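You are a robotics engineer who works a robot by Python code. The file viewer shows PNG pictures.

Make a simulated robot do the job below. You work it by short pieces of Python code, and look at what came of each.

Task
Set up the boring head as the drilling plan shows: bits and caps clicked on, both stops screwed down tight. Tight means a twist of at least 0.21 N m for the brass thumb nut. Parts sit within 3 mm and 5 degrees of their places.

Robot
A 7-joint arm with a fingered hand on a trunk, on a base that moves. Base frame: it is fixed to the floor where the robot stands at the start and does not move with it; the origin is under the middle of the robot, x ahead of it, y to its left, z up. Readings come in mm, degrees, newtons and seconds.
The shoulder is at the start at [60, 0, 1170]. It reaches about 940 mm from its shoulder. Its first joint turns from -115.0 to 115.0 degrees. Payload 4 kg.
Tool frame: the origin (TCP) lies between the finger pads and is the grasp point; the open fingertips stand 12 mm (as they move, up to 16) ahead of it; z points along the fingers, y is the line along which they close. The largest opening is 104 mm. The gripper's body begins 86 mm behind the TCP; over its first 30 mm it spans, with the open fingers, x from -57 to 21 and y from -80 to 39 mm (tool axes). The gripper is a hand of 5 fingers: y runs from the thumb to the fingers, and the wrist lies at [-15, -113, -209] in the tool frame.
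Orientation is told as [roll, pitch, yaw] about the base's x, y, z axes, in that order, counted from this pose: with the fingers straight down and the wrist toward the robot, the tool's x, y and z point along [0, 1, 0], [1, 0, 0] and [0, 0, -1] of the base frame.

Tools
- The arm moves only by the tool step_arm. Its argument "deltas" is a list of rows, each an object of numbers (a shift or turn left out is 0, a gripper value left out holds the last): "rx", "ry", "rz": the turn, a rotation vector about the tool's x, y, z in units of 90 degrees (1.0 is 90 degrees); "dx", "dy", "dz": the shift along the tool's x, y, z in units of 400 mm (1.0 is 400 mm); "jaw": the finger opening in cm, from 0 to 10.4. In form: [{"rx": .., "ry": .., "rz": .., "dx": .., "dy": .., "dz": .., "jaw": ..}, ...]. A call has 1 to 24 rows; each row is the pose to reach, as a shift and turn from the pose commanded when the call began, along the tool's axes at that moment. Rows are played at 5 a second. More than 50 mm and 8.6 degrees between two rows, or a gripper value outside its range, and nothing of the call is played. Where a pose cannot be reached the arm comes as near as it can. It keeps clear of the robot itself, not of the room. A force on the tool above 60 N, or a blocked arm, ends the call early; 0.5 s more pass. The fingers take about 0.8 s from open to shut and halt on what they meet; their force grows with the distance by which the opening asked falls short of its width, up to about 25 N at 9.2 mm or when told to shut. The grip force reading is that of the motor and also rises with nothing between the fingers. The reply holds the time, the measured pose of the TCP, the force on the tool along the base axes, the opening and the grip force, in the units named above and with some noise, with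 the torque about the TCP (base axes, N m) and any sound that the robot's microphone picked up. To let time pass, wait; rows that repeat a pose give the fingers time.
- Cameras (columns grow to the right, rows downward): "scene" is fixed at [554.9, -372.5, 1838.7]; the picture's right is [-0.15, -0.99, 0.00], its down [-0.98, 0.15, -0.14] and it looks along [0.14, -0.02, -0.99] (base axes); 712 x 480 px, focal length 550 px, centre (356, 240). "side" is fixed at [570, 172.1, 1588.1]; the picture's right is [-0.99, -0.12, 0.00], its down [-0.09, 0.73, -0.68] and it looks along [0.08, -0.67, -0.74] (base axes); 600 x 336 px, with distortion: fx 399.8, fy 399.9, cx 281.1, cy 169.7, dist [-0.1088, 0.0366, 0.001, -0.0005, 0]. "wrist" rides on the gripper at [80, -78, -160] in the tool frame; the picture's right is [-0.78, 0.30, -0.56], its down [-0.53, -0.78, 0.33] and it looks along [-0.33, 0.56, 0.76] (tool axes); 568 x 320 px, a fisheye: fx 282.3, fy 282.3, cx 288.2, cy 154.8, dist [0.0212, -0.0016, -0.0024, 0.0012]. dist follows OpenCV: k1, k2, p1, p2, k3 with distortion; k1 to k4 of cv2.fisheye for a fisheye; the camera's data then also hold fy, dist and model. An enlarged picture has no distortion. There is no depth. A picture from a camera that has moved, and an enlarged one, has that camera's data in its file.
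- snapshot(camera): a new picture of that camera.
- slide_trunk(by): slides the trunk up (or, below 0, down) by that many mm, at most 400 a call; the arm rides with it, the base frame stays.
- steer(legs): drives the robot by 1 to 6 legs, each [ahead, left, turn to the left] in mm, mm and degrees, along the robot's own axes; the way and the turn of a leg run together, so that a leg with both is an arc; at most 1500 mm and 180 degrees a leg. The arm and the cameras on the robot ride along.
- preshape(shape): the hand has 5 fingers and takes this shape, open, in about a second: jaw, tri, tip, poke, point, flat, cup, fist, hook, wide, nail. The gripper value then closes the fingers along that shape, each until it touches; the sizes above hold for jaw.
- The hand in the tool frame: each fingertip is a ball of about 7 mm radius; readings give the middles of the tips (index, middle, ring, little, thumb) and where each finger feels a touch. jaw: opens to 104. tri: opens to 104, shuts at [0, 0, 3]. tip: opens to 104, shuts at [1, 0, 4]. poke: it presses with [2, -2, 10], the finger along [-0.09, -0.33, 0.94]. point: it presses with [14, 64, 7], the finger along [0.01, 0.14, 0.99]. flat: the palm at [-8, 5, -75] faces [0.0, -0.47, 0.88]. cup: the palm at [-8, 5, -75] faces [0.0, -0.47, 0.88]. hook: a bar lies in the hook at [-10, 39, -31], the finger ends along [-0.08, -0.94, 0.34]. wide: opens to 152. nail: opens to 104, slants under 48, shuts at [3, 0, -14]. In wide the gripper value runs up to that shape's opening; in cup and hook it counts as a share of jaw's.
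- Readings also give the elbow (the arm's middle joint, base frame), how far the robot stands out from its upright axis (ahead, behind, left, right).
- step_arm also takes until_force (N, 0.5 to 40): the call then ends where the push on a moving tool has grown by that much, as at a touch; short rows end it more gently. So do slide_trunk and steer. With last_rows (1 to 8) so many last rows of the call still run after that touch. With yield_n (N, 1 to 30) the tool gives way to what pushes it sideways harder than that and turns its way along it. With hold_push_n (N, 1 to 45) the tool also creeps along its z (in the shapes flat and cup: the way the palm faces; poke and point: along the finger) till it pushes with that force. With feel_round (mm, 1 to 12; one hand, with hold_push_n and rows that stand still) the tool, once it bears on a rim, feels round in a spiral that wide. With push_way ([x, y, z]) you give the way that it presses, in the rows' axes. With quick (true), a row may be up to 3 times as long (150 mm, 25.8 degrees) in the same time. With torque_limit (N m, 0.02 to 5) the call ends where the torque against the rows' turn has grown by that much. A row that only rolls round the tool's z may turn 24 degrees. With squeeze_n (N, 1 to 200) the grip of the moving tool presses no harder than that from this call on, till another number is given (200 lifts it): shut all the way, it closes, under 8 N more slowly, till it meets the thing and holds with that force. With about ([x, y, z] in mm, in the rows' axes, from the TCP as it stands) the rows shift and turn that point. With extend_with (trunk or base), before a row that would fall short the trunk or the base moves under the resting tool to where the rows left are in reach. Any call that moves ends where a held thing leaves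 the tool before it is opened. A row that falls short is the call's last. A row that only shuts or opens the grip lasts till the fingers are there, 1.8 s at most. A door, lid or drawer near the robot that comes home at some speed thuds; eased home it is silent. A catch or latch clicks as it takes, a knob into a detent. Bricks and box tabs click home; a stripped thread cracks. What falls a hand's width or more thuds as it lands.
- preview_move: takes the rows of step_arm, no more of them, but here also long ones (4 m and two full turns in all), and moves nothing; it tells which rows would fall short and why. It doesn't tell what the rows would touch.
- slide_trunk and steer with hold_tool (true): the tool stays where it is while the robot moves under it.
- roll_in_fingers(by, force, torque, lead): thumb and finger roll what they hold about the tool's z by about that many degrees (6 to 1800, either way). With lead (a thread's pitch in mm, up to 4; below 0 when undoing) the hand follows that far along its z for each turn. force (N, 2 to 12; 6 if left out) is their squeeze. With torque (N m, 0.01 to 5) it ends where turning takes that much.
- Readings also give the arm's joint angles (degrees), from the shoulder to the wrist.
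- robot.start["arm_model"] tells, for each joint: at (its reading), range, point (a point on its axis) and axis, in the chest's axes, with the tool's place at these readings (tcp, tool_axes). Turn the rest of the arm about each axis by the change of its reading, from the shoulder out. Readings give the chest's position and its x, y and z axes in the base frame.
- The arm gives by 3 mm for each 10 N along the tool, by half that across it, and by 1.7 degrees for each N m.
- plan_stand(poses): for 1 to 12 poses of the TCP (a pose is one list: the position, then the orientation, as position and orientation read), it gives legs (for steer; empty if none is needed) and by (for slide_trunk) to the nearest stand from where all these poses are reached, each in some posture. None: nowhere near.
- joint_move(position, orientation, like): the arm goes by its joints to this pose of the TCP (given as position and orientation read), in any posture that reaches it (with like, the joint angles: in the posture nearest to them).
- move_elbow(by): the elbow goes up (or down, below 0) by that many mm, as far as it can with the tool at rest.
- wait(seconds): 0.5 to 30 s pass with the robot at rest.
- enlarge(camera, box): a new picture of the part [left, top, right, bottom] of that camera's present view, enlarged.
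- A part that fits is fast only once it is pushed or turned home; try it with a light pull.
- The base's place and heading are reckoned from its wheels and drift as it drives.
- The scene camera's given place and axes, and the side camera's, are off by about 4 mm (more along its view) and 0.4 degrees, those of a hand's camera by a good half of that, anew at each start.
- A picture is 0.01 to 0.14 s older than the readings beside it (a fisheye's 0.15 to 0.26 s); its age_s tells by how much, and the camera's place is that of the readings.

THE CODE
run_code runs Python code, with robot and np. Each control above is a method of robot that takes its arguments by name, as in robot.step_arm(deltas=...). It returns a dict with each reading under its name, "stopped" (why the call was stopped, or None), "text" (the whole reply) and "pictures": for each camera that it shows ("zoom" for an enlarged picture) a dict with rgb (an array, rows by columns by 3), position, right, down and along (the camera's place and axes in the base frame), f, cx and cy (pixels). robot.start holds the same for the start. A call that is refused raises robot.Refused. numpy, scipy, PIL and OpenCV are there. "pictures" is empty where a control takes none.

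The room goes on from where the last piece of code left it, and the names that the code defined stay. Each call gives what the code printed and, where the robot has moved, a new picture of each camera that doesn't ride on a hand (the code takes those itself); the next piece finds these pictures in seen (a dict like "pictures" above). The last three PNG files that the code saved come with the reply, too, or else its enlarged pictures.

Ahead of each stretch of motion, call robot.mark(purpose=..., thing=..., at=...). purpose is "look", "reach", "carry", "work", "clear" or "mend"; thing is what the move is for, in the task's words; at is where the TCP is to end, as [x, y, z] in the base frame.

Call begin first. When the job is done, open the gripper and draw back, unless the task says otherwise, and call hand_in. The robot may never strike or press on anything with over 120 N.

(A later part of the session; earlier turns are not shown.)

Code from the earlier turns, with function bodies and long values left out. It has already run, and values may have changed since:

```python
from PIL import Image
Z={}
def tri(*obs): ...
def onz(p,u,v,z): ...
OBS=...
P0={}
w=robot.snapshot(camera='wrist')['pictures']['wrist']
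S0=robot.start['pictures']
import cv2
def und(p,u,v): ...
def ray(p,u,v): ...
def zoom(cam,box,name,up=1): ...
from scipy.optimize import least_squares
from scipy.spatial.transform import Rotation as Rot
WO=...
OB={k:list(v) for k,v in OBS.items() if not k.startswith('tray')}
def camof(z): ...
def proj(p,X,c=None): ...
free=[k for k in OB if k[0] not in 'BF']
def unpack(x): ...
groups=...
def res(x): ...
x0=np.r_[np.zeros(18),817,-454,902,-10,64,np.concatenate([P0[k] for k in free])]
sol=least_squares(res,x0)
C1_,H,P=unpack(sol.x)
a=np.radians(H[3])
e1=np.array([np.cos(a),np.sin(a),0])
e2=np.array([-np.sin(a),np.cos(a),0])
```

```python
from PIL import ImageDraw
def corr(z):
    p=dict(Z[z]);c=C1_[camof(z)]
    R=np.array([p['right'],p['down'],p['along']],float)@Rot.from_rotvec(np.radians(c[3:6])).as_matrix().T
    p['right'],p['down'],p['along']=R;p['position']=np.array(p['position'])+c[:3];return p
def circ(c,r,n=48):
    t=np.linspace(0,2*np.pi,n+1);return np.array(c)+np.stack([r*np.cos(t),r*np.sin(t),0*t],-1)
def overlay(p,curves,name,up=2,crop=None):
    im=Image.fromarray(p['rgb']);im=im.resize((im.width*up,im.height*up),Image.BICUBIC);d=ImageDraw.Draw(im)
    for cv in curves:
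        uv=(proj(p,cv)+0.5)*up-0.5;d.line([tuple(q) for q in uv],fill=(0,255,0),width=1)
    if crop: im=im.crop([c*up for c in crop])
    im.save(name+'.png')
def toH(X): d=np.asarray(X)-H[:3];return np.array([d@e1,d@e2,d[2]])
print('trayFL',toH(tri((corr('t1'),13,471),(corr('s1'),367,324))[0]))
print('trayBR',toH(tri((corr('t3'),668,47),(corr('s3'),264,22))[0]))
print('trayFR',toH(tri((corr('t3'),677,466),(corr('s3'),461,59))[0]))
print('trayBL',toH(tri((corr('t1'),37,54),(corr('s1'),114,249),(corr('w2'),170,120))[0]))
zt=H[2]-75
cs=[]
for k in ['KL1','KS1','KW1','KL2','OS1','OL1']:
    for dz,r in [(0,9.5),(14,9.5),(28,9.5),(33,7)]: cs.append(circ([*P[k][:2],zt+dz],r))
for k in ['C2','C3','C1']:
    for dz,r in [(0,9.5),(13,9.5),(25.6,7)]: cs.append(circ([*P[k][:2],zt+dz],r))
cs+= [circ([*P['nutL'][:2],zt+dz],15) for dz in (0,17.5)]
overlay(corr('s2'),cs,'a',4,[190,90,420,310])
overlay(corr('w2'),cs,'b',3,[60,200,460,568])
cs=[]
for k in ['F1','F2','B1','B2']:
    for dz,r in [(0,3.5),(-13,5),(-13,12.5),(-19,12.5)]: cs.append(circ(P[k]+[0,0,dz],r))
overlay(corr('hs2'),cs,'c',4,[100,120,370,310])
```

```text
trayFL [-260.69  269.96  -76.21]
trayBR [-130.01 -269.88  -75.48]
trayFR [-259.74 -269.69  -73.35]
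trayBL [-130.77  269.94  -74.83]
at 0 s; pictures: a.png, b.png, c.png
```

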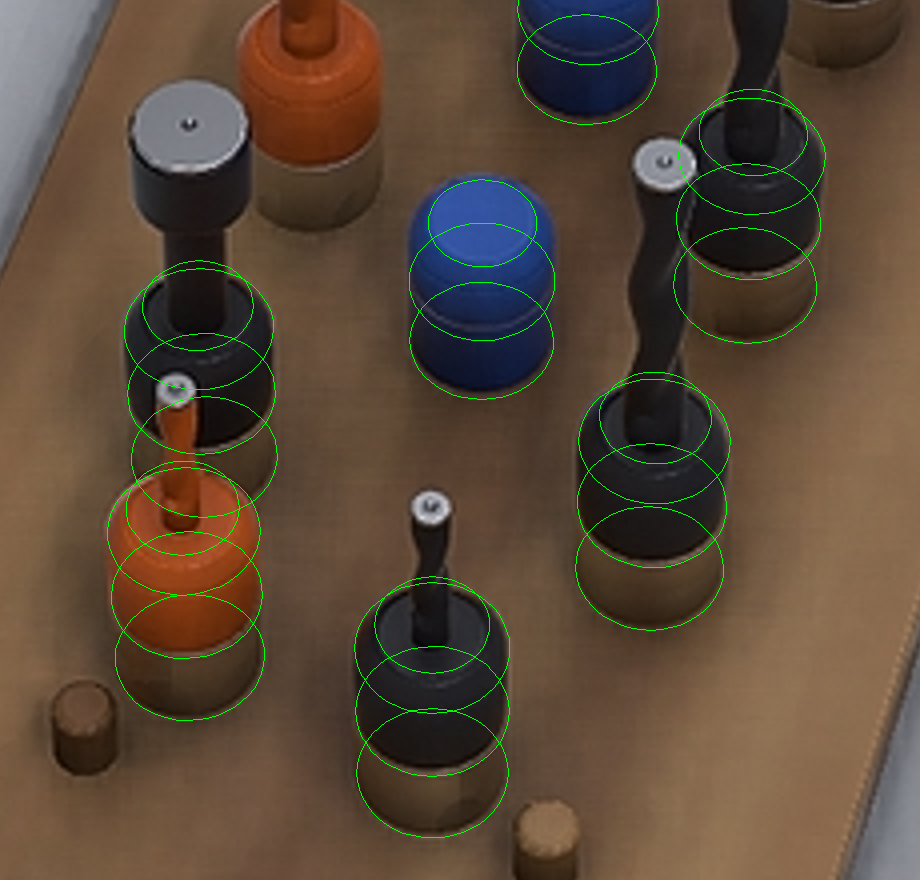

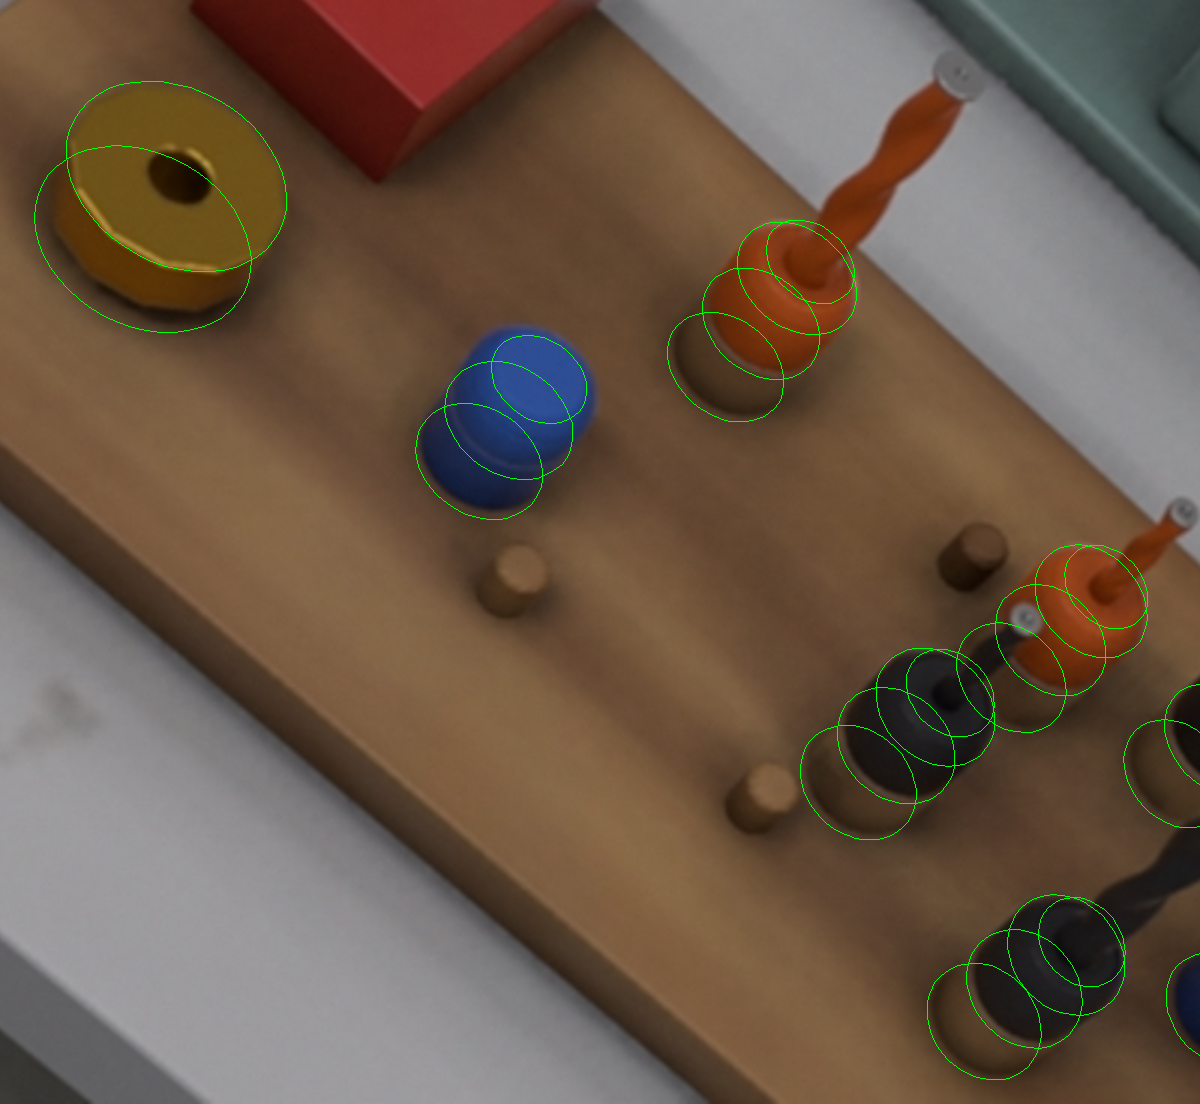

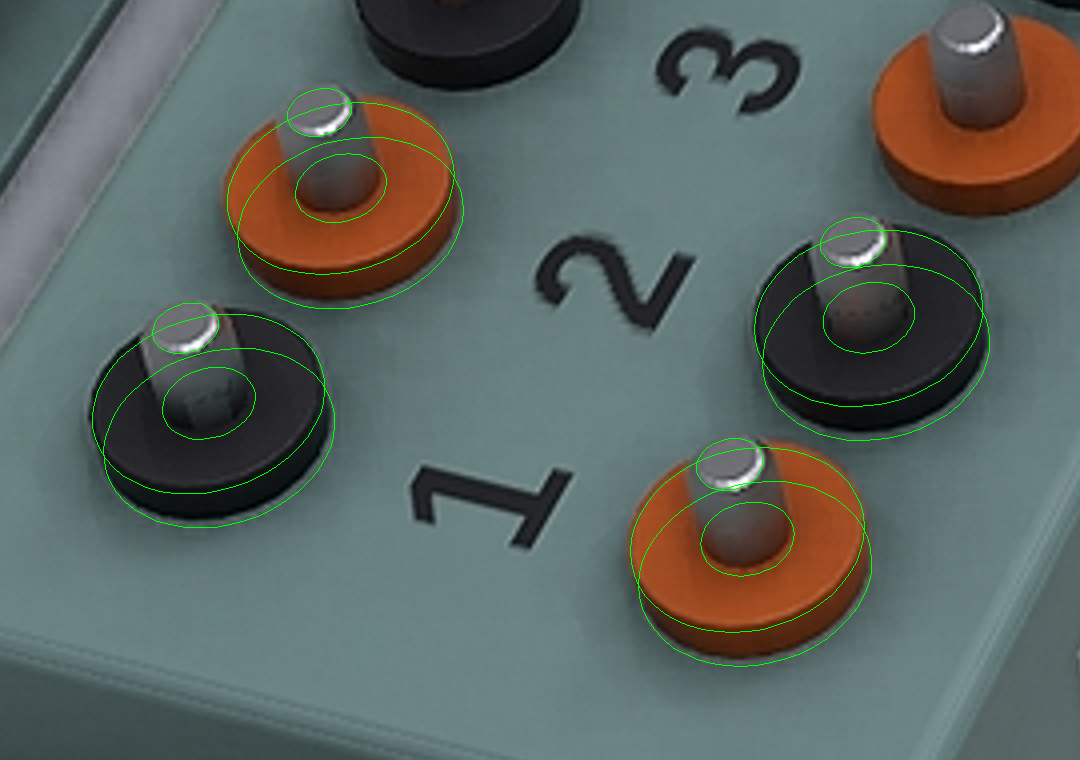

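```python
YAW=H[3]
def fromH(u,v,w): return H[:3]+e1*u+e2*v+np.array([0,0,w])
poses=[list(fromH(*q))+[0,0,YAW] for q in [(32,112,10),(32,-112,10),(32,-112,110),(0,200,-30),(0,-200,-30),(-233,-232,-62),(-219,234,-62),(-225,0,-50),(-225,0,100)]]
r=robot.plan_stand(poses=[[float(x) for x in p] for p in poses]);print(r['text'])
print(fromH(-700,0,0),fromH(-700,30,0))
import inspect
print([m for m in dir(robot) if not m.startswith('_')])
```

```text
legs: [[225.0, -225.0, 0.0]]
by: 0.0
[ 129.15 -331.35  907.66] [ 134.24 -301.78  907.66]
['Refused', 'start']
at 0 s; pictures: scene, side
```

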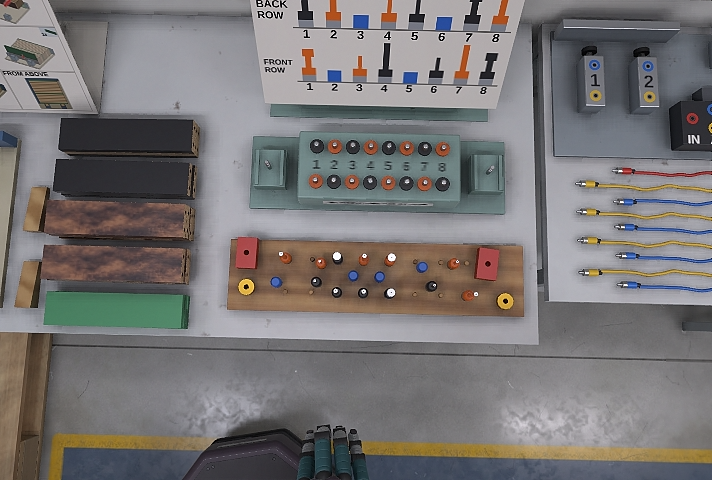

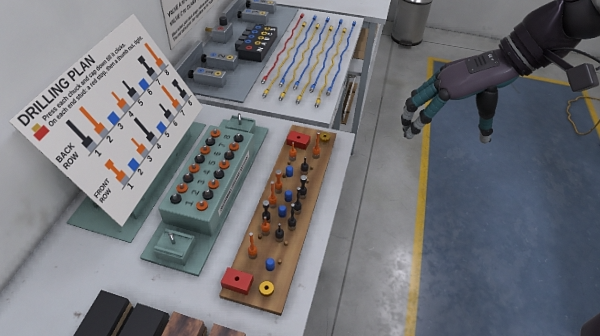

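```python
AM=robot.start['arm_model']
q0=np.array(AM['at']);PT=np.array(AM['point']);AX=np.array(AM['axis']);AX/=np.linalg.norm(AX,axis=1)[:,None];RG=np.array(AM['range'])
def fk(q):
    R=np.eye(3);t=np.zeros(3);pts=[]
    for i in range(7):
        pts.append(R@PT[i]+t)
        Ri=Rot.from_rotvec(AX[i]*np.radians(q[i]-q0[i])).as_matrix()
        t=R@(PT[i]-Ri@PT[i])+t;R=R@Ri
    return R@np.array(AM['tcp'])+t,R@np.array(AM['tool_axes']).T,pts
R0=np.array([[0,1,0],[1,0,0],[0,0,-1.]]).T
def Rof(o): return Rot.from_euler('xyz',o,degrees=True).as_matrix()@R0
def ik(p,R,qi):
    def f(q):
        a,b,_=fk(q);return np.r_[a-p,200*Rot.from_matrix(b@R.T).as_rotvec(),0.01*(q-qi),0.01*(q-RG.mean(1))*0.5]
    s=least_squares(f,np.clip(qi,RG[:,0]+1,RG[:,1]-1),bounds=(RG[:,0],RG[:,1]));return s.x,np.linalg.norm(s.fun[:6])
for su,sv in [(-680,0),(-680,80)]:
    print(su,sv);q=q0.copy()
    for u,v,w,y in [(-225,-165,-50,0),(32,-112,10,0),(32,112,10,0),(32,112,110,0),(0,200,-30,0),(0,200,-50,90),(-219,234,-62,0),(-225,0,-50,0),(-225,0,-50,40),(-225,0,-50,-40),(-233,-232,-62,0),(0,-200,-30,0),(0,-200,-30,-45)]:
        q,e=ik(np.array([u-su,v-sv,907.7+w-1169]),Rof([0,0,y]),q);print((u,v,w,y),q.round(),round(e,1))
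```

```text
-680 0
(-225, -165, -50, 0) [   9.   51.  -27.  120.  127.   41. -143.] 0.0
(32, -112, 10, 0) [ -7.  63. -35.  75.  83.  31. -70.] 0.0
(32, 112, 10, 0) [-32.  62. -36.  77.  65.  19. -34.] 0.0
(32, 112, 110, 0) [-33.  52. -38.  76.  46.  27. -19.] 0.0
(0, 200, -30, 0) [-38.  64. -29.  77.  42.  11.  -7.] 0.0
(0, 200, -50, 90) [  -4.   77.   10.   44.   32.   59. -101.] 0.0
(-219, 234, -62, 0) [-26.  51.  13. 114.  58. -34. -31.] 0.0
(-225, 0, -50, 0) [ 17.  47.  14. 129.   8. -32. -19.] 0.0
(-225, 0, -50, 40) [ 50.  57.  39. 121. -30.  -6. -40.] 0.0
(-225, 0, -50, -40) [ 18.  52.  31. 125.  62. -53. -29.] 0.0
(-233, -232, -62, 0) [ 73.  59.  37. 113.  -0.  -8. -58.] 0.0
(0, -200, -30, 0) [ 35.  63.  20.  75.   3.  11. -34.] 0.0
(0, -200, -30, -45) [ -6.  66. -33.  76.  21.  14.  25.] 0.0
-680 80
(-225, -165, -50, 0) [  30.   51.  -15.  111.  111.   35. -142.] 0.0
(32, -112, 10, 0) [  6.  63. -27.  68.  73.  32. -70.] 0.0
(32, 112, 10, 0) [-16.  58. -23.  79.  60.  15. -45.] 0.0
(32, 112, 110, 0) [-19.  48. -28.  78.  43.  25. -28.] 0.0
(0, 200, -30, 0) [-22.  59. -16.  83.  38.   4. -19.] 0.0
(0, 200, -50, 90) [   6.   77.   16.   46.   25.   61. -105.] 0.0
(-219, 234, -62, 0) [ -5.  52.  22. 122.  43. -39. -32.] 0.0
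(-225, 0, -50, 0) [ 39.  48.  21. 127.  -3. -26. -26.] 0.0
(-225, 0, -50, 40) [ 67.  62.  46. 116. -27.   7. -57.] 0.0
(-225, 0, -50, -40) [ 33.  52.  31. 126.  51. -48. -33.] 0.0
(-233, -232, -62, 0) [ 36.  56. -17. 102. -80. -39.  45.] 0.0
(0, -200, -30, 0) [ 13.  70. -32.  64. -95. -39.  97.] 0.0
(0, -200, -30, -45) [ 22.  64.   1.  69. -51.  19.  67.] 0.0
at 0 s; pictures: none, as the robot has not moved
```

```python
for su,sv,dz in [(-680,30,-150),(-680,30,-230)]:
    print(su,sv,dz);q=q0.copy()
    for u,v,w,y in [(-225,-165,-50,0),(32,-112,10,0),(32,112,10,0),(32,112,110,0),(0,200,-30,0),(0,200,-50,90),(-219,234,-62,0),(-225,0,-50,0),(-225,0,60,0),(-225,0,-50,40),(-225,0,-50,-40),(-233,-232,-62,0),(0,-200,-30,0),(0,-200,-30,-45)]:
        q,e=ik(np.array([u-su,v-sv,907.7+w-1169-dz]),Rof([0,0,y]),np.r_[q[:2],0,q[3:]]);print((u,v,w,y),q.round(),round(e,1))
```

```text
-680 30 -150
(-225, -165, -50, 0) [ 61.  25.  28. 119.  52.  13. -86.] 0.0
(32, -112, 10, 0) [ 11.  44.  -9.  70.  29.  33. -36.] 0.0
(32, 112, 10, 0) [-18.  42. -18.  75.  15.  27.  -3.] 0.0
(32, 112, 110, 0) [-14.  36. -12.  68.   4.  40.   4.] 0.0
(0, 200, -30, 0) [-27.  44. -16.  80.  -1.  22.  20.] 0.0
(0, 200, -50, 90) [  9.  66.  35.  48.   5.  67. -86.] 0.0
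(-219, 234, -62, 0) [-17.  25.  19. 121.  94. -26. -70.] 0.0
(-225, 0, -50, 0) [ -12.   16.  -22.  131.  106.   11. -110.] 0.0
(-225, 0, 60, 0) [  4.  -1.  -5. 124.  15.  21. -22.] 0.0
(-225, 0, -50, 40) [ 68.  34.  57. 122.  11.  19. -70.] 0.0
(-225, 0, -50, -40) [ 24.  20.  33. 128.  97. -36. -63.] 0.0
(-233, -232, -62, 0) [  50.   29.    6.  112.   64.   25. -102.] 0.0
(0, -200, -30, 0) [ 20.  48.  -9.  72.  42.  33. -55.] 0.0
(0, -200, -30, -45) [ -8.  54. -44.  74.  30.  30.  12.] 0.0
-680 30 -230
(-225, -165, -50, 0) [ 43.  12.   7. 115.  44.  29. -72.] 0.0
(32, -112, 10, 0) [ 11.  40.  -9.  64.  23.  42. -29.] 0.0
(32, 112, 10, 0) [-15.  37. -14.  70.   7.  38.   3.] 0.0
(32, 112, 110, 0) [-11.  34.  -7.  57.  -0.  53.   6.] 0.0
(0, 200, -30, 0) [-24.  37. -11.  76.  -7.  32.  22.] 0.0
(0, 200, -50, 90) [  8.  61.  36.  43.   6.  75. -81.] 0.0
(-219, 234, -62, 0) [-93.  31. -73. 117.  32.  21.   4.] 0.0
(-225, 0, -50, 0) [-28.   3. -38. 127.  29.  16. -35.] 0.0
(-225, 0, 60, 0) [ -3.  -8. -11. 116.   6.  35. -12.] 0.0
(-225, 0, -50, 40) [ 22.  10.   2. 118.  49.  43. -94.] 0.0
(-225, 0, -50, -40) [  9.   5.  16. 124. 128. -35. -94.] 0.0
(-233, -232, -62, 0) [ 30.  20. -18. 109.  57.  38. -88.] 0.0
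(0, -200, -30, 0) [ 19.  42. -13.  67.  36.  42. -47.] 0.0
(0, -200, -30, -45) [ -6.  46. -41.  70.  19.  38.  17.] 0.0
at 0 s; pictures: none, as the robot has not moved
```

```python
robot.mark(purpose='reach',thing='bits and caps on the tray',at=[456,-677,981])
r=robot.preshape(shape='tri');print(r['text'])
Z['hand_s']=zoom('side',[385,45,545,155],'a',2)
w=robot.snapshot(camera='wrist')['pictures']['wrist']
Image.fromarray(w['rgb']).resize((1136,640),Image.LANCZOS).save('c.png')
```

```text
time: 0.9
position: [370.6, -304.8, 1180.9]
orientation: [0.0, 0.1, 0.0]
force: [0.5, -0.3, 0.7]
torque: [-0.01, 0.05, 0.0]
finger_gap: 102.2
grip_force: 0.1
shape: tri
fingertips: [[8.5, 58.4, 2.2], [-8.6, 58.8, 4.8], [-25.5, -8.3, -50.1], [-35.8, -9.5, -56.3], [-0.2, -59.0, 2.8]]
joint angles: [55.6, 8.0, -3.1, 103.1, 39.6, 54.6, -78.0]
elbow: [88.2, -38.7, 1515.6]
trunk travel left (down, up): [-750.0, 240.0]
robot x, y, heading: [-1.6, 0.2, 0.3]
stands out: [447.0, 276.0, 276.0, 371.0]
chest position: [0.1, 0.9, 1168.9]
chest axes: [[1.0, 0.0, -0.0006], [0.0, 1.0, 0.0002], [0.0006, -0.0002, 1.0]]
at 1 s; pictures: scene, side, a.png, c.png
```

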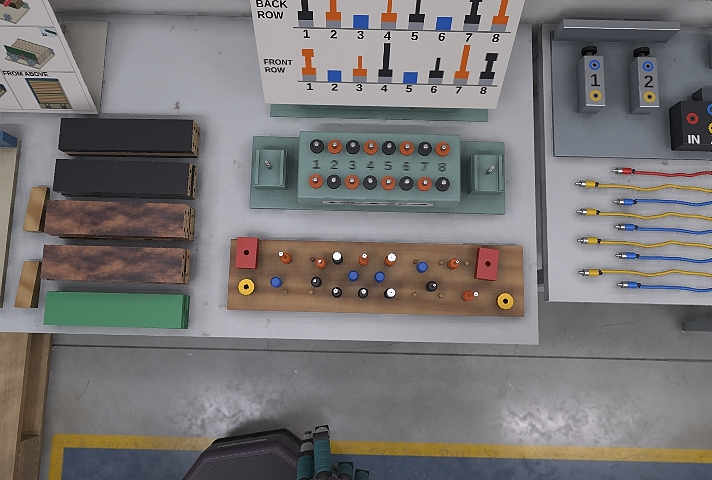

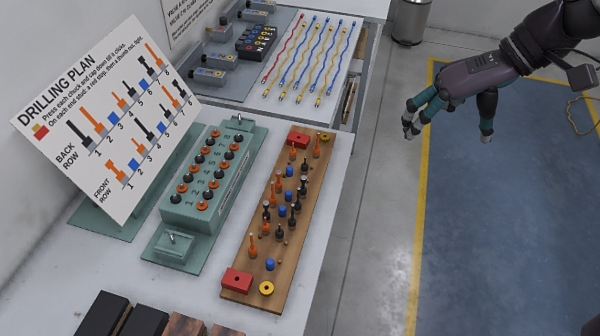

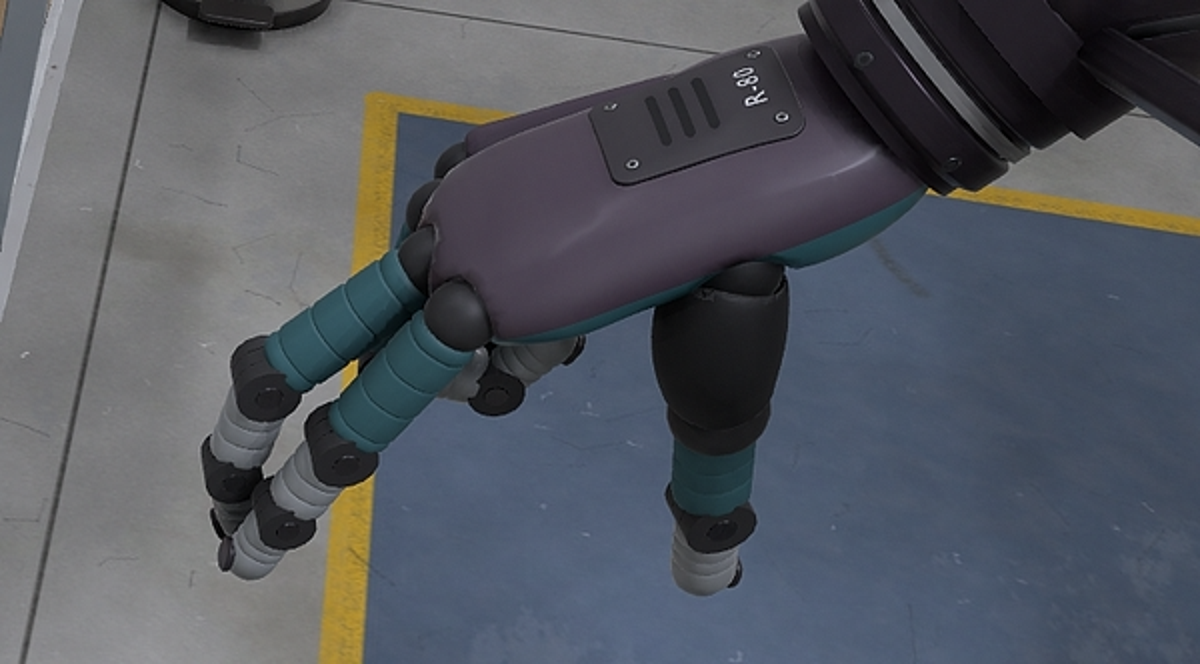

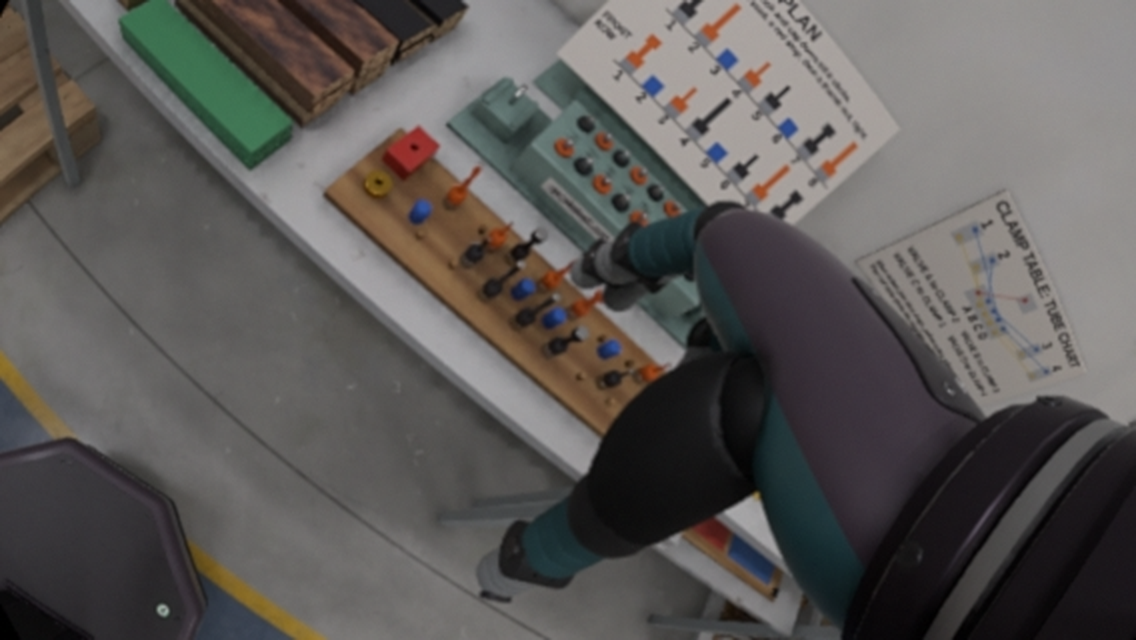

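```python
ST=r
def toolpose(r): return np.array(r['position'],float),Rof(r['orientation'])
Z['shand']=Z['hand_s']
def onx(p,u,v,x,r):
    t,R=toolpose(r);o,d=ray(p,u,v);o=R.T@(o-t);d=R.T@d;return o+d*(x-o[0])/d[0]
pc=corr('shand')
for n,u,v,x in [('iMCP',457,314,12),('iPIP',340,447,10.5),('iDIP',283,515,9.5),('itip',250,555,8.5),('mMCP',425,255,-8),('mPIP',263,380,-8),('mDIP',230,470,-8.5),('rMCP',430,205,-27),('lMCP',455,165,-45),
   ('tbase',738,290,3),('tMCP',718,420,2),('tIP',712,517,1),('ttip',703,566,0),('rDIP',493,385,-26),('rtip',560,345,-25.5),('rPIP',385,350,-27)]:
    print(n,onx(pc,u/2,v/2,x,r))
Z['chand']=zoom('scene',[280,410,385,480],'a')
Z['whand']=zoom('wrist',[270,80,400,210],'b',2)
Z['whand2']=zoom('wrist',[225,180,365,320],'c',2)
```

```text
iMCP [ 12.    30.99 -80.18]
iPIP [ 10.5   46.48 -36.56]
iDIP [  9.5   54.45 -11.97]
itip [ 8.5  59.14  3.61]
mMCP [ -8.    36.19 -82.47]
mPIP [ -8.    64.94 -41.56]
mDIP [ -8.5   66.19 -10.82]
rMCP [-27.    32.77 -84.27]
lMCP [-45.    24.16 -84.78]
tbase [  3.   -33.02 -86.31]
tMCP [  2.   -43.41 -47.4 ]
tIP [  1.   -54.15 -15.63]
ttip [ -0.   -58.71   1.99]
rDIP [-26.     1.55 -31.96]
rtip [-25.5  -10.65 -46.53]
rPIP [-27.    31.34 -39.82]
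at 1 s; pictures: a.png, b.png, c.png
```

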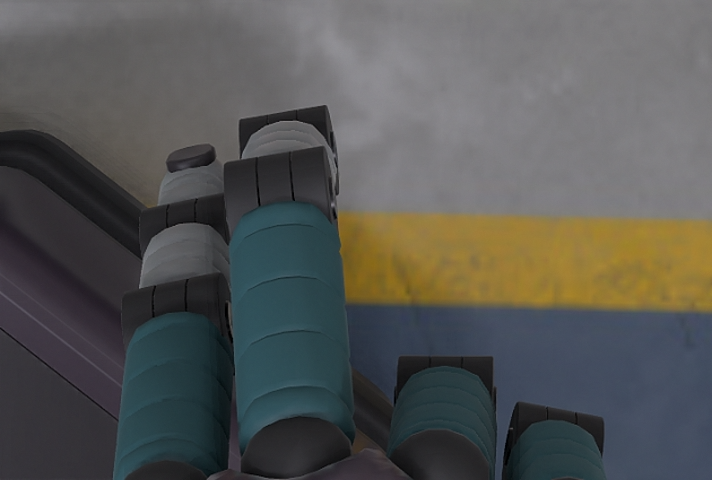

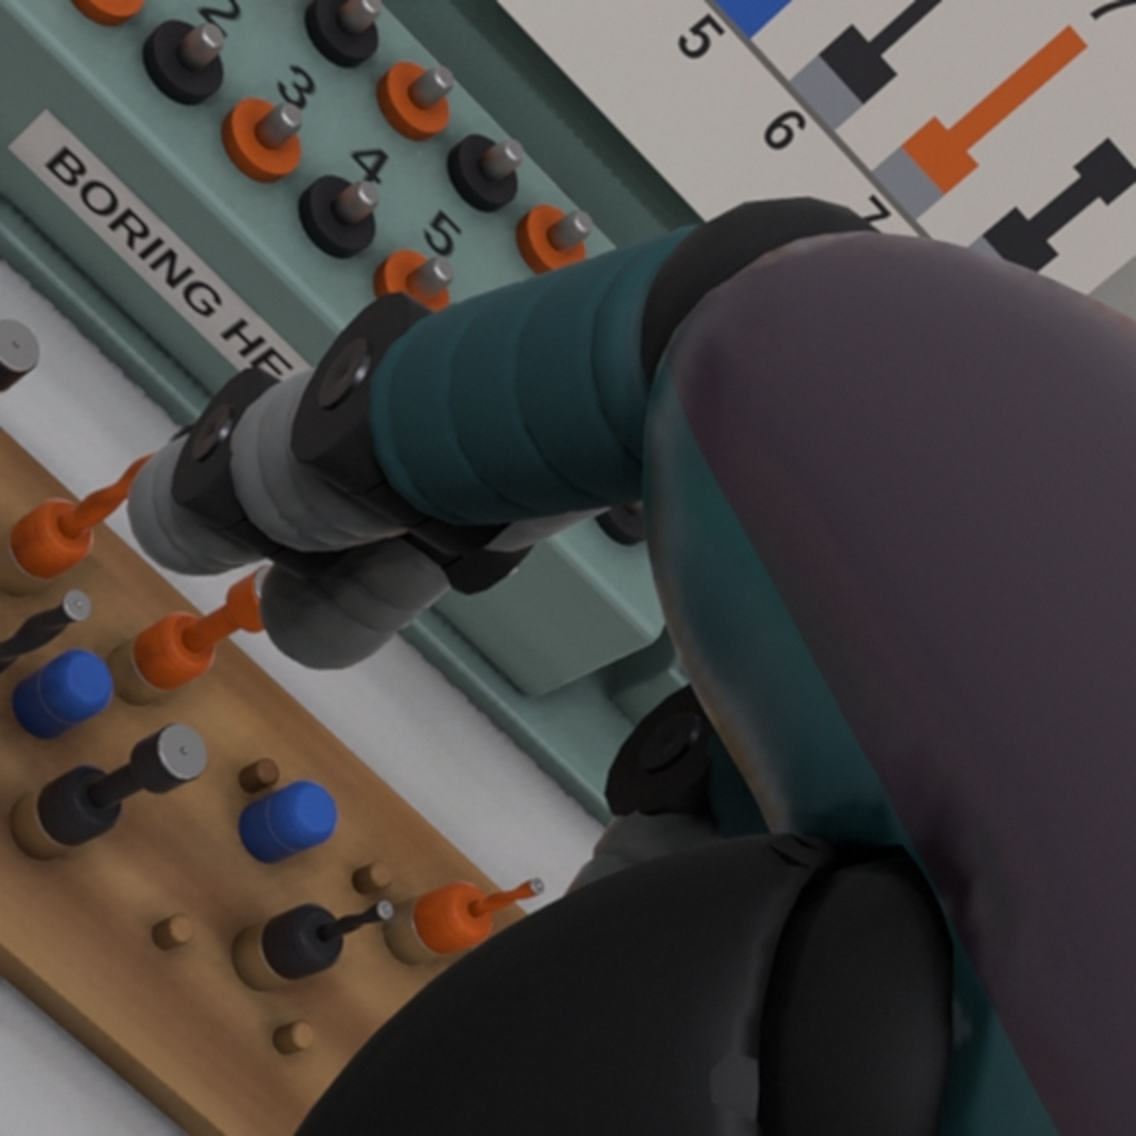

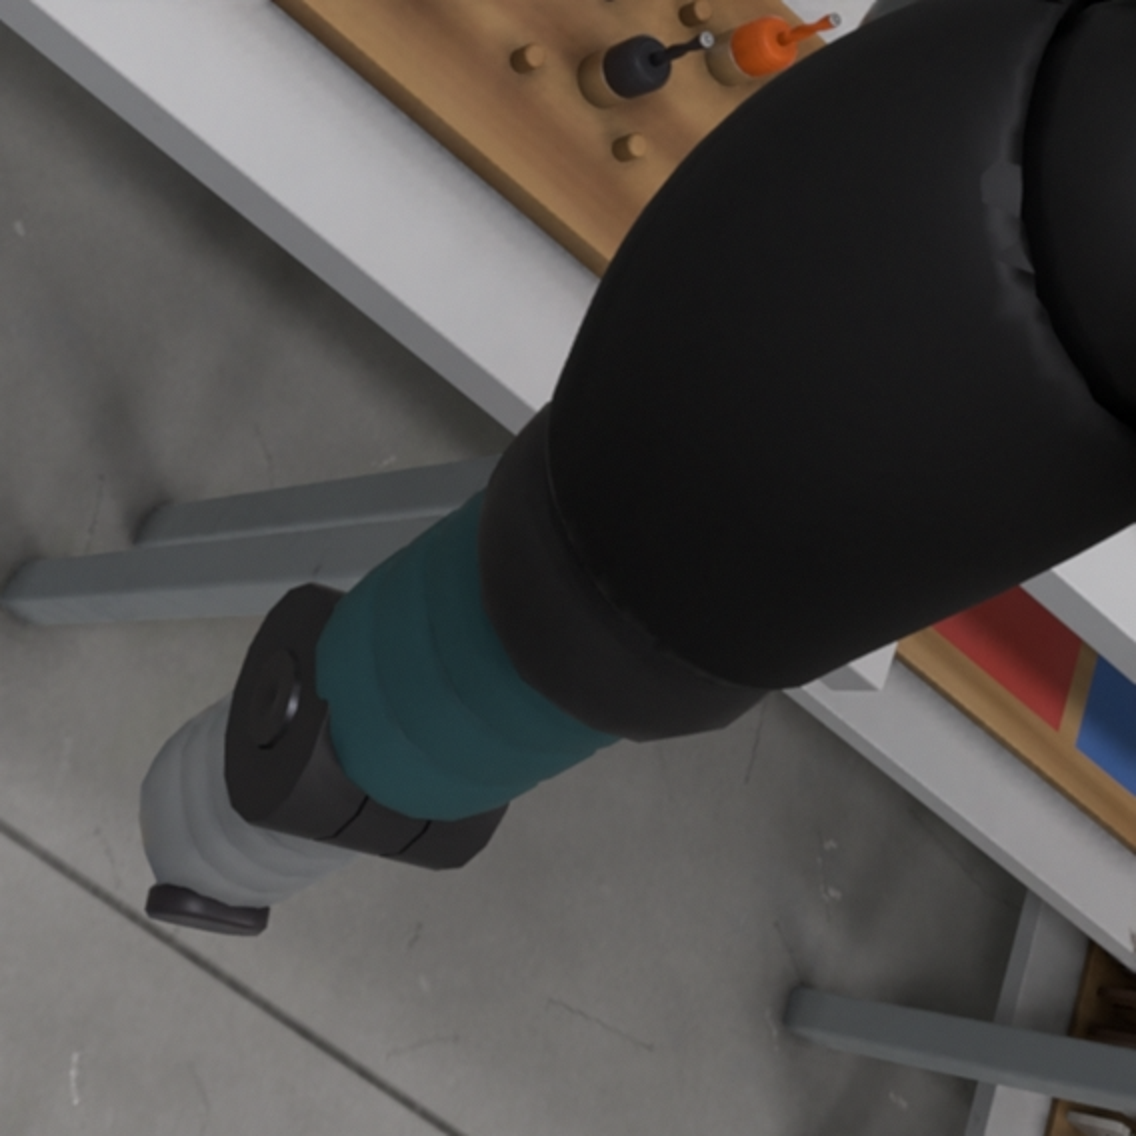

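```python
PH={k:toH(v) for k,v in P.items()}
TRAY=-74.0; SEAT=-12.0
def kind(k): return 'C' if k[0]=='C' else k[:2]
HT={'C':24.5,'L':84,'S':57,'W':69};RS={'L':4,'S':2.5,'W':7.6}
def cols(knd,u,v,z):
    if knd=='C': return [(u,v,9.5,z+24.5)]
    return [(u,v,9.5,z+32),(u,v,RS[knd[1]],z+HT[knd[1]])]
def chain(pts,rs):
    out=[]
    for a,b,ra,rb in zip(pts,pts[1:],rs,rs[1:]):
        for s in np.linspace(0,1,7): out.append([*(np.array(a)*(1-s)+np.array(b)*s),ra*(1-s)+rb*s])
    return out
HAND=np.array(chain([(12,30,-82),(10.5,33,-35),(9.5,28,-10),(8.5,21,3)],[11,10.5,9,7.3])+chain([(-8,35,-84),(-8,50,-36),(-8.5,35,-9),(-8.5,21,4)],[11,10.5,9,7.3])
 +chain([(-28,32,-85),(-27,31,-39),(-26,2,-33),(-25.5,-8.3,-50)],[11,10.5,9,7.5])+chain([(-46,24,-85),(-43,23,-48),(-39,1,-43),(-35.8,-9.5,-56)],[11,10,9,7.5])
 +chain([(3,-33,-88),(2,-33,-65),(2,-32,-46),(0,-28,-14),(0,-22,3)],[14,16,12,10.5,8]))
def clear(u,v,w,yaw,obs,hand=None):
    hand=HAND if hand is None else hand
    X=hand[:,:3]@Rof([0,0,yaw]).T+[u,v,w];O=np.array(obs)
    dh=np.maximum(np.hypot(X[:,None,0]-O[None,:,0],X[:,None,1]-O[None,:,1])-O[None,:,2],0);dz=np.maximum(X[:,None,2]-O[None,:,3],0)
    return (np.hypot(dh,dz)-hand[:,3:4]).min(0)
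parts=[k for k in PH if k[0] in 'OKC']
PLAN=dict(B1='KL',B2='OL',B3='C',B4='OS',B5='KS',B6='C',B7='KW',B8='OL',F1='OW',F2='C',F3='OS',F4='KL',F5='C',F6='KS',F7='OL',F8='KW')
GH={'C':21.5,'b':27}
def gh(knd): return GH['C'] if knd=='C' else GH['b']
pegs=[(u,47*(3.5-i),4,TRAY+10) for u in(-165.5,-225.5) for i in range(8) if min(np.hypot(PH[k][0]-u,PH[k][1]-47*(3.5-i)) for k in parts)>3]
fixed=pegs+[(PH[k][0]+d,PH[k][1],20,TRAY+22) for k in('stopL','stopR') for d in(-12,12)]+[(*PH[k][:2],15,TRAY+17) for k in('nutL','nutR')]
yaws=np.arange(-50,51,5)
PKc={a:{b:np.array([clear(*PH[a][:2],TRAY+gh(kind(a)),y,cols(kind(b),*PH[b][:2],TRAY)).min() for y in yaws]) for b in parts if b!=a} for a in parts}
PKf={a:np.array([clear(*PH[a][:2],TRAY+gh(kind(a)),y,fixed).min()+4 for y in yaws]) for a in parts}
PLc={a:{b:np.array([clear(*PH[a][:2],SEAT+gh(PLAN[a]),y,cols(PLAN[b],*PH[b][:2],SEAT)).min() for y in yaws]) for b in PLAN if b!=a} for a in PLAN}
def cost(c): return np.maximum(0,10-c)**2+np.where(c<4,200,0)
from functools import lru_cache
@lru_cache(None)
def pick_c(a,rem):
    c=np.min([PKf[a]]+[PKc[a][b] for b in rem if b!=a],0);J=cost(c)+(yaws/25.)**2;i=J.argmin();return J[i],int(yaws[i]),round(float(c[i]),1)
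@lru_cache(None)
def place_c(a,done):
    c=np.min([np.full(len(yaws),50.)]+[PLc[a][b] for b in done],0);J=cost(c)+(yaws/15.)**2;i=J.argmin();return J[i],int(yaws[i]),round(float(c[i]),1)
beam={(frozenset(parts),frozenset()):(0,[])}
for step in range(16):
    nb={}
    for (rem,done),(J,seq) in beam.items():
        for a in rem:
            j1=pick_c(a,rem)
            if j1[0]>150: continue
            for s in PLAN:
                if s in done or PLAN[s]!=kind(a): continue
                j2=place_c(s,done)
                # look ahead: every empty slot should stay placeable
                d2=done|{s}
                Jn=J+j1[0]+j2[0]+0.004*abs(PH[a][1]-PH[s][1]);key=(rem-{a},d2)
                if key not in nb or nb[key][0]>Jn: nb[key]=(Jn,seq+[(a,j1[1:],s,j2[1:])])
    sc=lambda kv: kv[1][0]+sum(place_c(s,kv[0][1])[0] for s in PLAN if s not in kv[0][1])
    beam=dict(sorted(nb.items(),key=sc)[:1500])
J,SEQ=min(beam.values(),key=lambda x:x[0]);print(J)
for s in SEQ: print(s)
```

```text
50.298183521372636
('C4', (-30, 5.7), 'F5', (0, 50.0))
('KS2', (15, 9.3), 'F6', (0, 14.7))
('OW', (20, 9.4), 'F1', (0, 50.0))
('OL2', (15, 6.3), 'F7', (0, 14.7))
('KW2', (-40, 9.8), 'F8', (0, 14.7))
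('C3', (5, 10.0), 'B6', (0, 16.3))
('KW1', (-10, 10.3), 'B7', (0, 12.3))
('KL2', (-40, 10.7), 'B1', (0, 12.7))
('C2', (10, 12.1), 'F2', (0, 14.7))
('OS2', (0, 17.7), 'F3', (0, 14.7))
('KL1', (0, 11.6), 'F4', (0, 14.7))
('OL3', (0, 9.9), 'B8', (0, 12.7))
('OL1', (10, 10.7), 'B2', (0, 14.7))
('C1', (0, 11.2), 'B3', (0, 14.7))
('OS1', (40, 9.4), 'B4', (0, 12.3))
('KS1', (0, 11.5), 'B5', (10, 10.3))
at 1 s; pictures: none, as the robot has not moved
```

```python
robot.mark(purpose='reach',thing='bits and caps on the tray',at=[456,-677,981])
r=robot.steer(legs=[[150,-305,-10]]);print(r['text'])
r=robot.slide_trunk(by=-190);print(r['text'])
w=robot.snapshot(camera='wrist')['pictures']['wrist']
Image.fromarray(w['rgb']).resize((1136,640),Image.LANCZOS).save('c.png')
print(toH(r['position']))
```

```text
time: 3.5
position: [432.3, -688.8, 1181.0]
orientation: [0.1, 0.2, -10.1]
force: [-0.1, 0.6, 0.1]
torque: [0.0, -0.02, -0.01]
finger_gap: 102.2
grip_force: 0.1
shape: tri
fingertips: [[8.5, 58.4, 2.2], [-8.6, 58.8, 4.8], [-24.6, -7.3, -55.1], [-37.4, -8.5, -62.4], [0.4, -60.2, 1.9]]
joint angles: [55.5, 8.0, -3.1, 103.1, 39.5, 54.7, -77.9]
elbow: [202.7, -376.6, 1515.0]
trunk travel left (down, up): [-750.0, 240.0]
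robot x, y, heading: [118.6, -327.4, -10.4]
stands out: [447.0, 276.0, 276.0, 371.0]
chest position: [121.7, -324.1, 1169.6]
chest axes: [[0.9844, -0.1762, -0.0006], [0.1762, 0.9844, 0.0004], [0.0005, -0.0005, 1.0]]
time: 6.3
position: [431.9, -690.5, 993.0]
orientation: [0.1, 0.2, -10.1]
force: [0.0, 0.4, 0.8]
torque: [-0.01, 0.01, 0.02]
finger_gap: 102.2
grip_force: 0.1
shape: tri
fingertips: [[8.5, 58.4, 2.2], [-8.6, 58.8, 4.8], [-24.6, -7.3, -55.1], [-37.4, -8.5, -62.4], [0.4, -60.2, 1.9]]
joint angles: [55.1, 7.9, -3.6, 102.9, 39.5, 55.0, -77.9]
elbow: [199.8, -379.7, 1326.9]
trunk travel left (down, up): [-560.0, 430.0]
robot x, y, heading: [118.7, -327.6, -10.5]
stands out: [447.0, 276.0, 276.0, 371.0]
chest position: [121.3, -324.8, 979.8]
chest axes: [[0.9843, -0.1762, -0.0006], [0.1762, 0.9843, 0.0002], [0.0006, -0.0003, 1.0]]
[-340.77 -302.65   85.34]
at 6 s; pictures: scene, side, c.png
```

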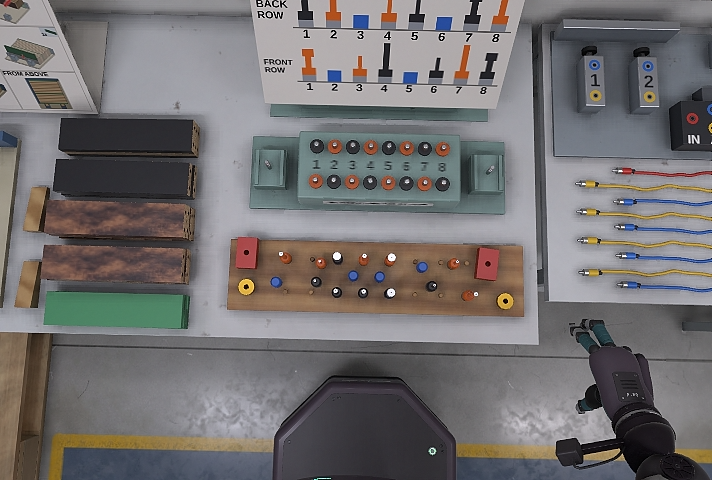

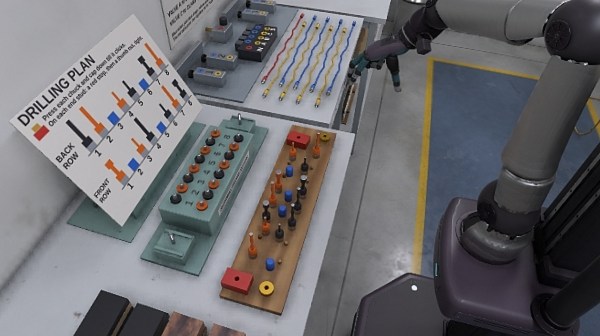

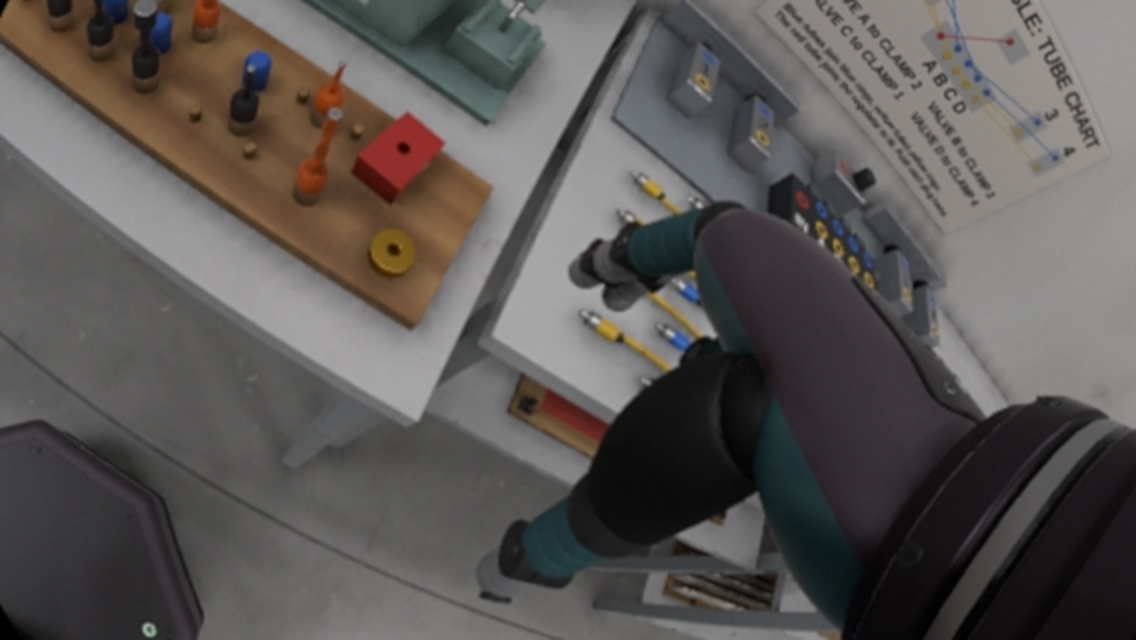

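```python
RA=r
Z['wa']=zoom('wrist',[135,20,255,140],'a',2)
Z['wb']=zoom('wrist',[40,0,160,100],'b',2)
for k in ['OL3','OS2','KS2','stopR','nutR','KW2','SR','SRb']: print(k,proj(Z['wa'],P[k])*2,proj(Z['wb'],P[k])*2)
Z['chand2']=zoom('scene',[545,310,665,425],'c',2)
```

```text
OL3 [443.36 412.88] [1198.17  757.13]
OS2 [445.89 190.28] [1199.71  621.82]
KS2 [-14.88 141.47] [919.63 592.15]
stopR [739.83 585.62] [1378.38  862.12]
nutR [717.   989.41] [1364.5  1107.57]
KW2 [-797.3  -362.37] [444.03 285.88]
SR [1197.24  -48.63] [1656.42  476.59]
SRb [1114.71   87.18] [1606.25  559.15]
at 6 s; pictures: a.png, b.png, c.png
```

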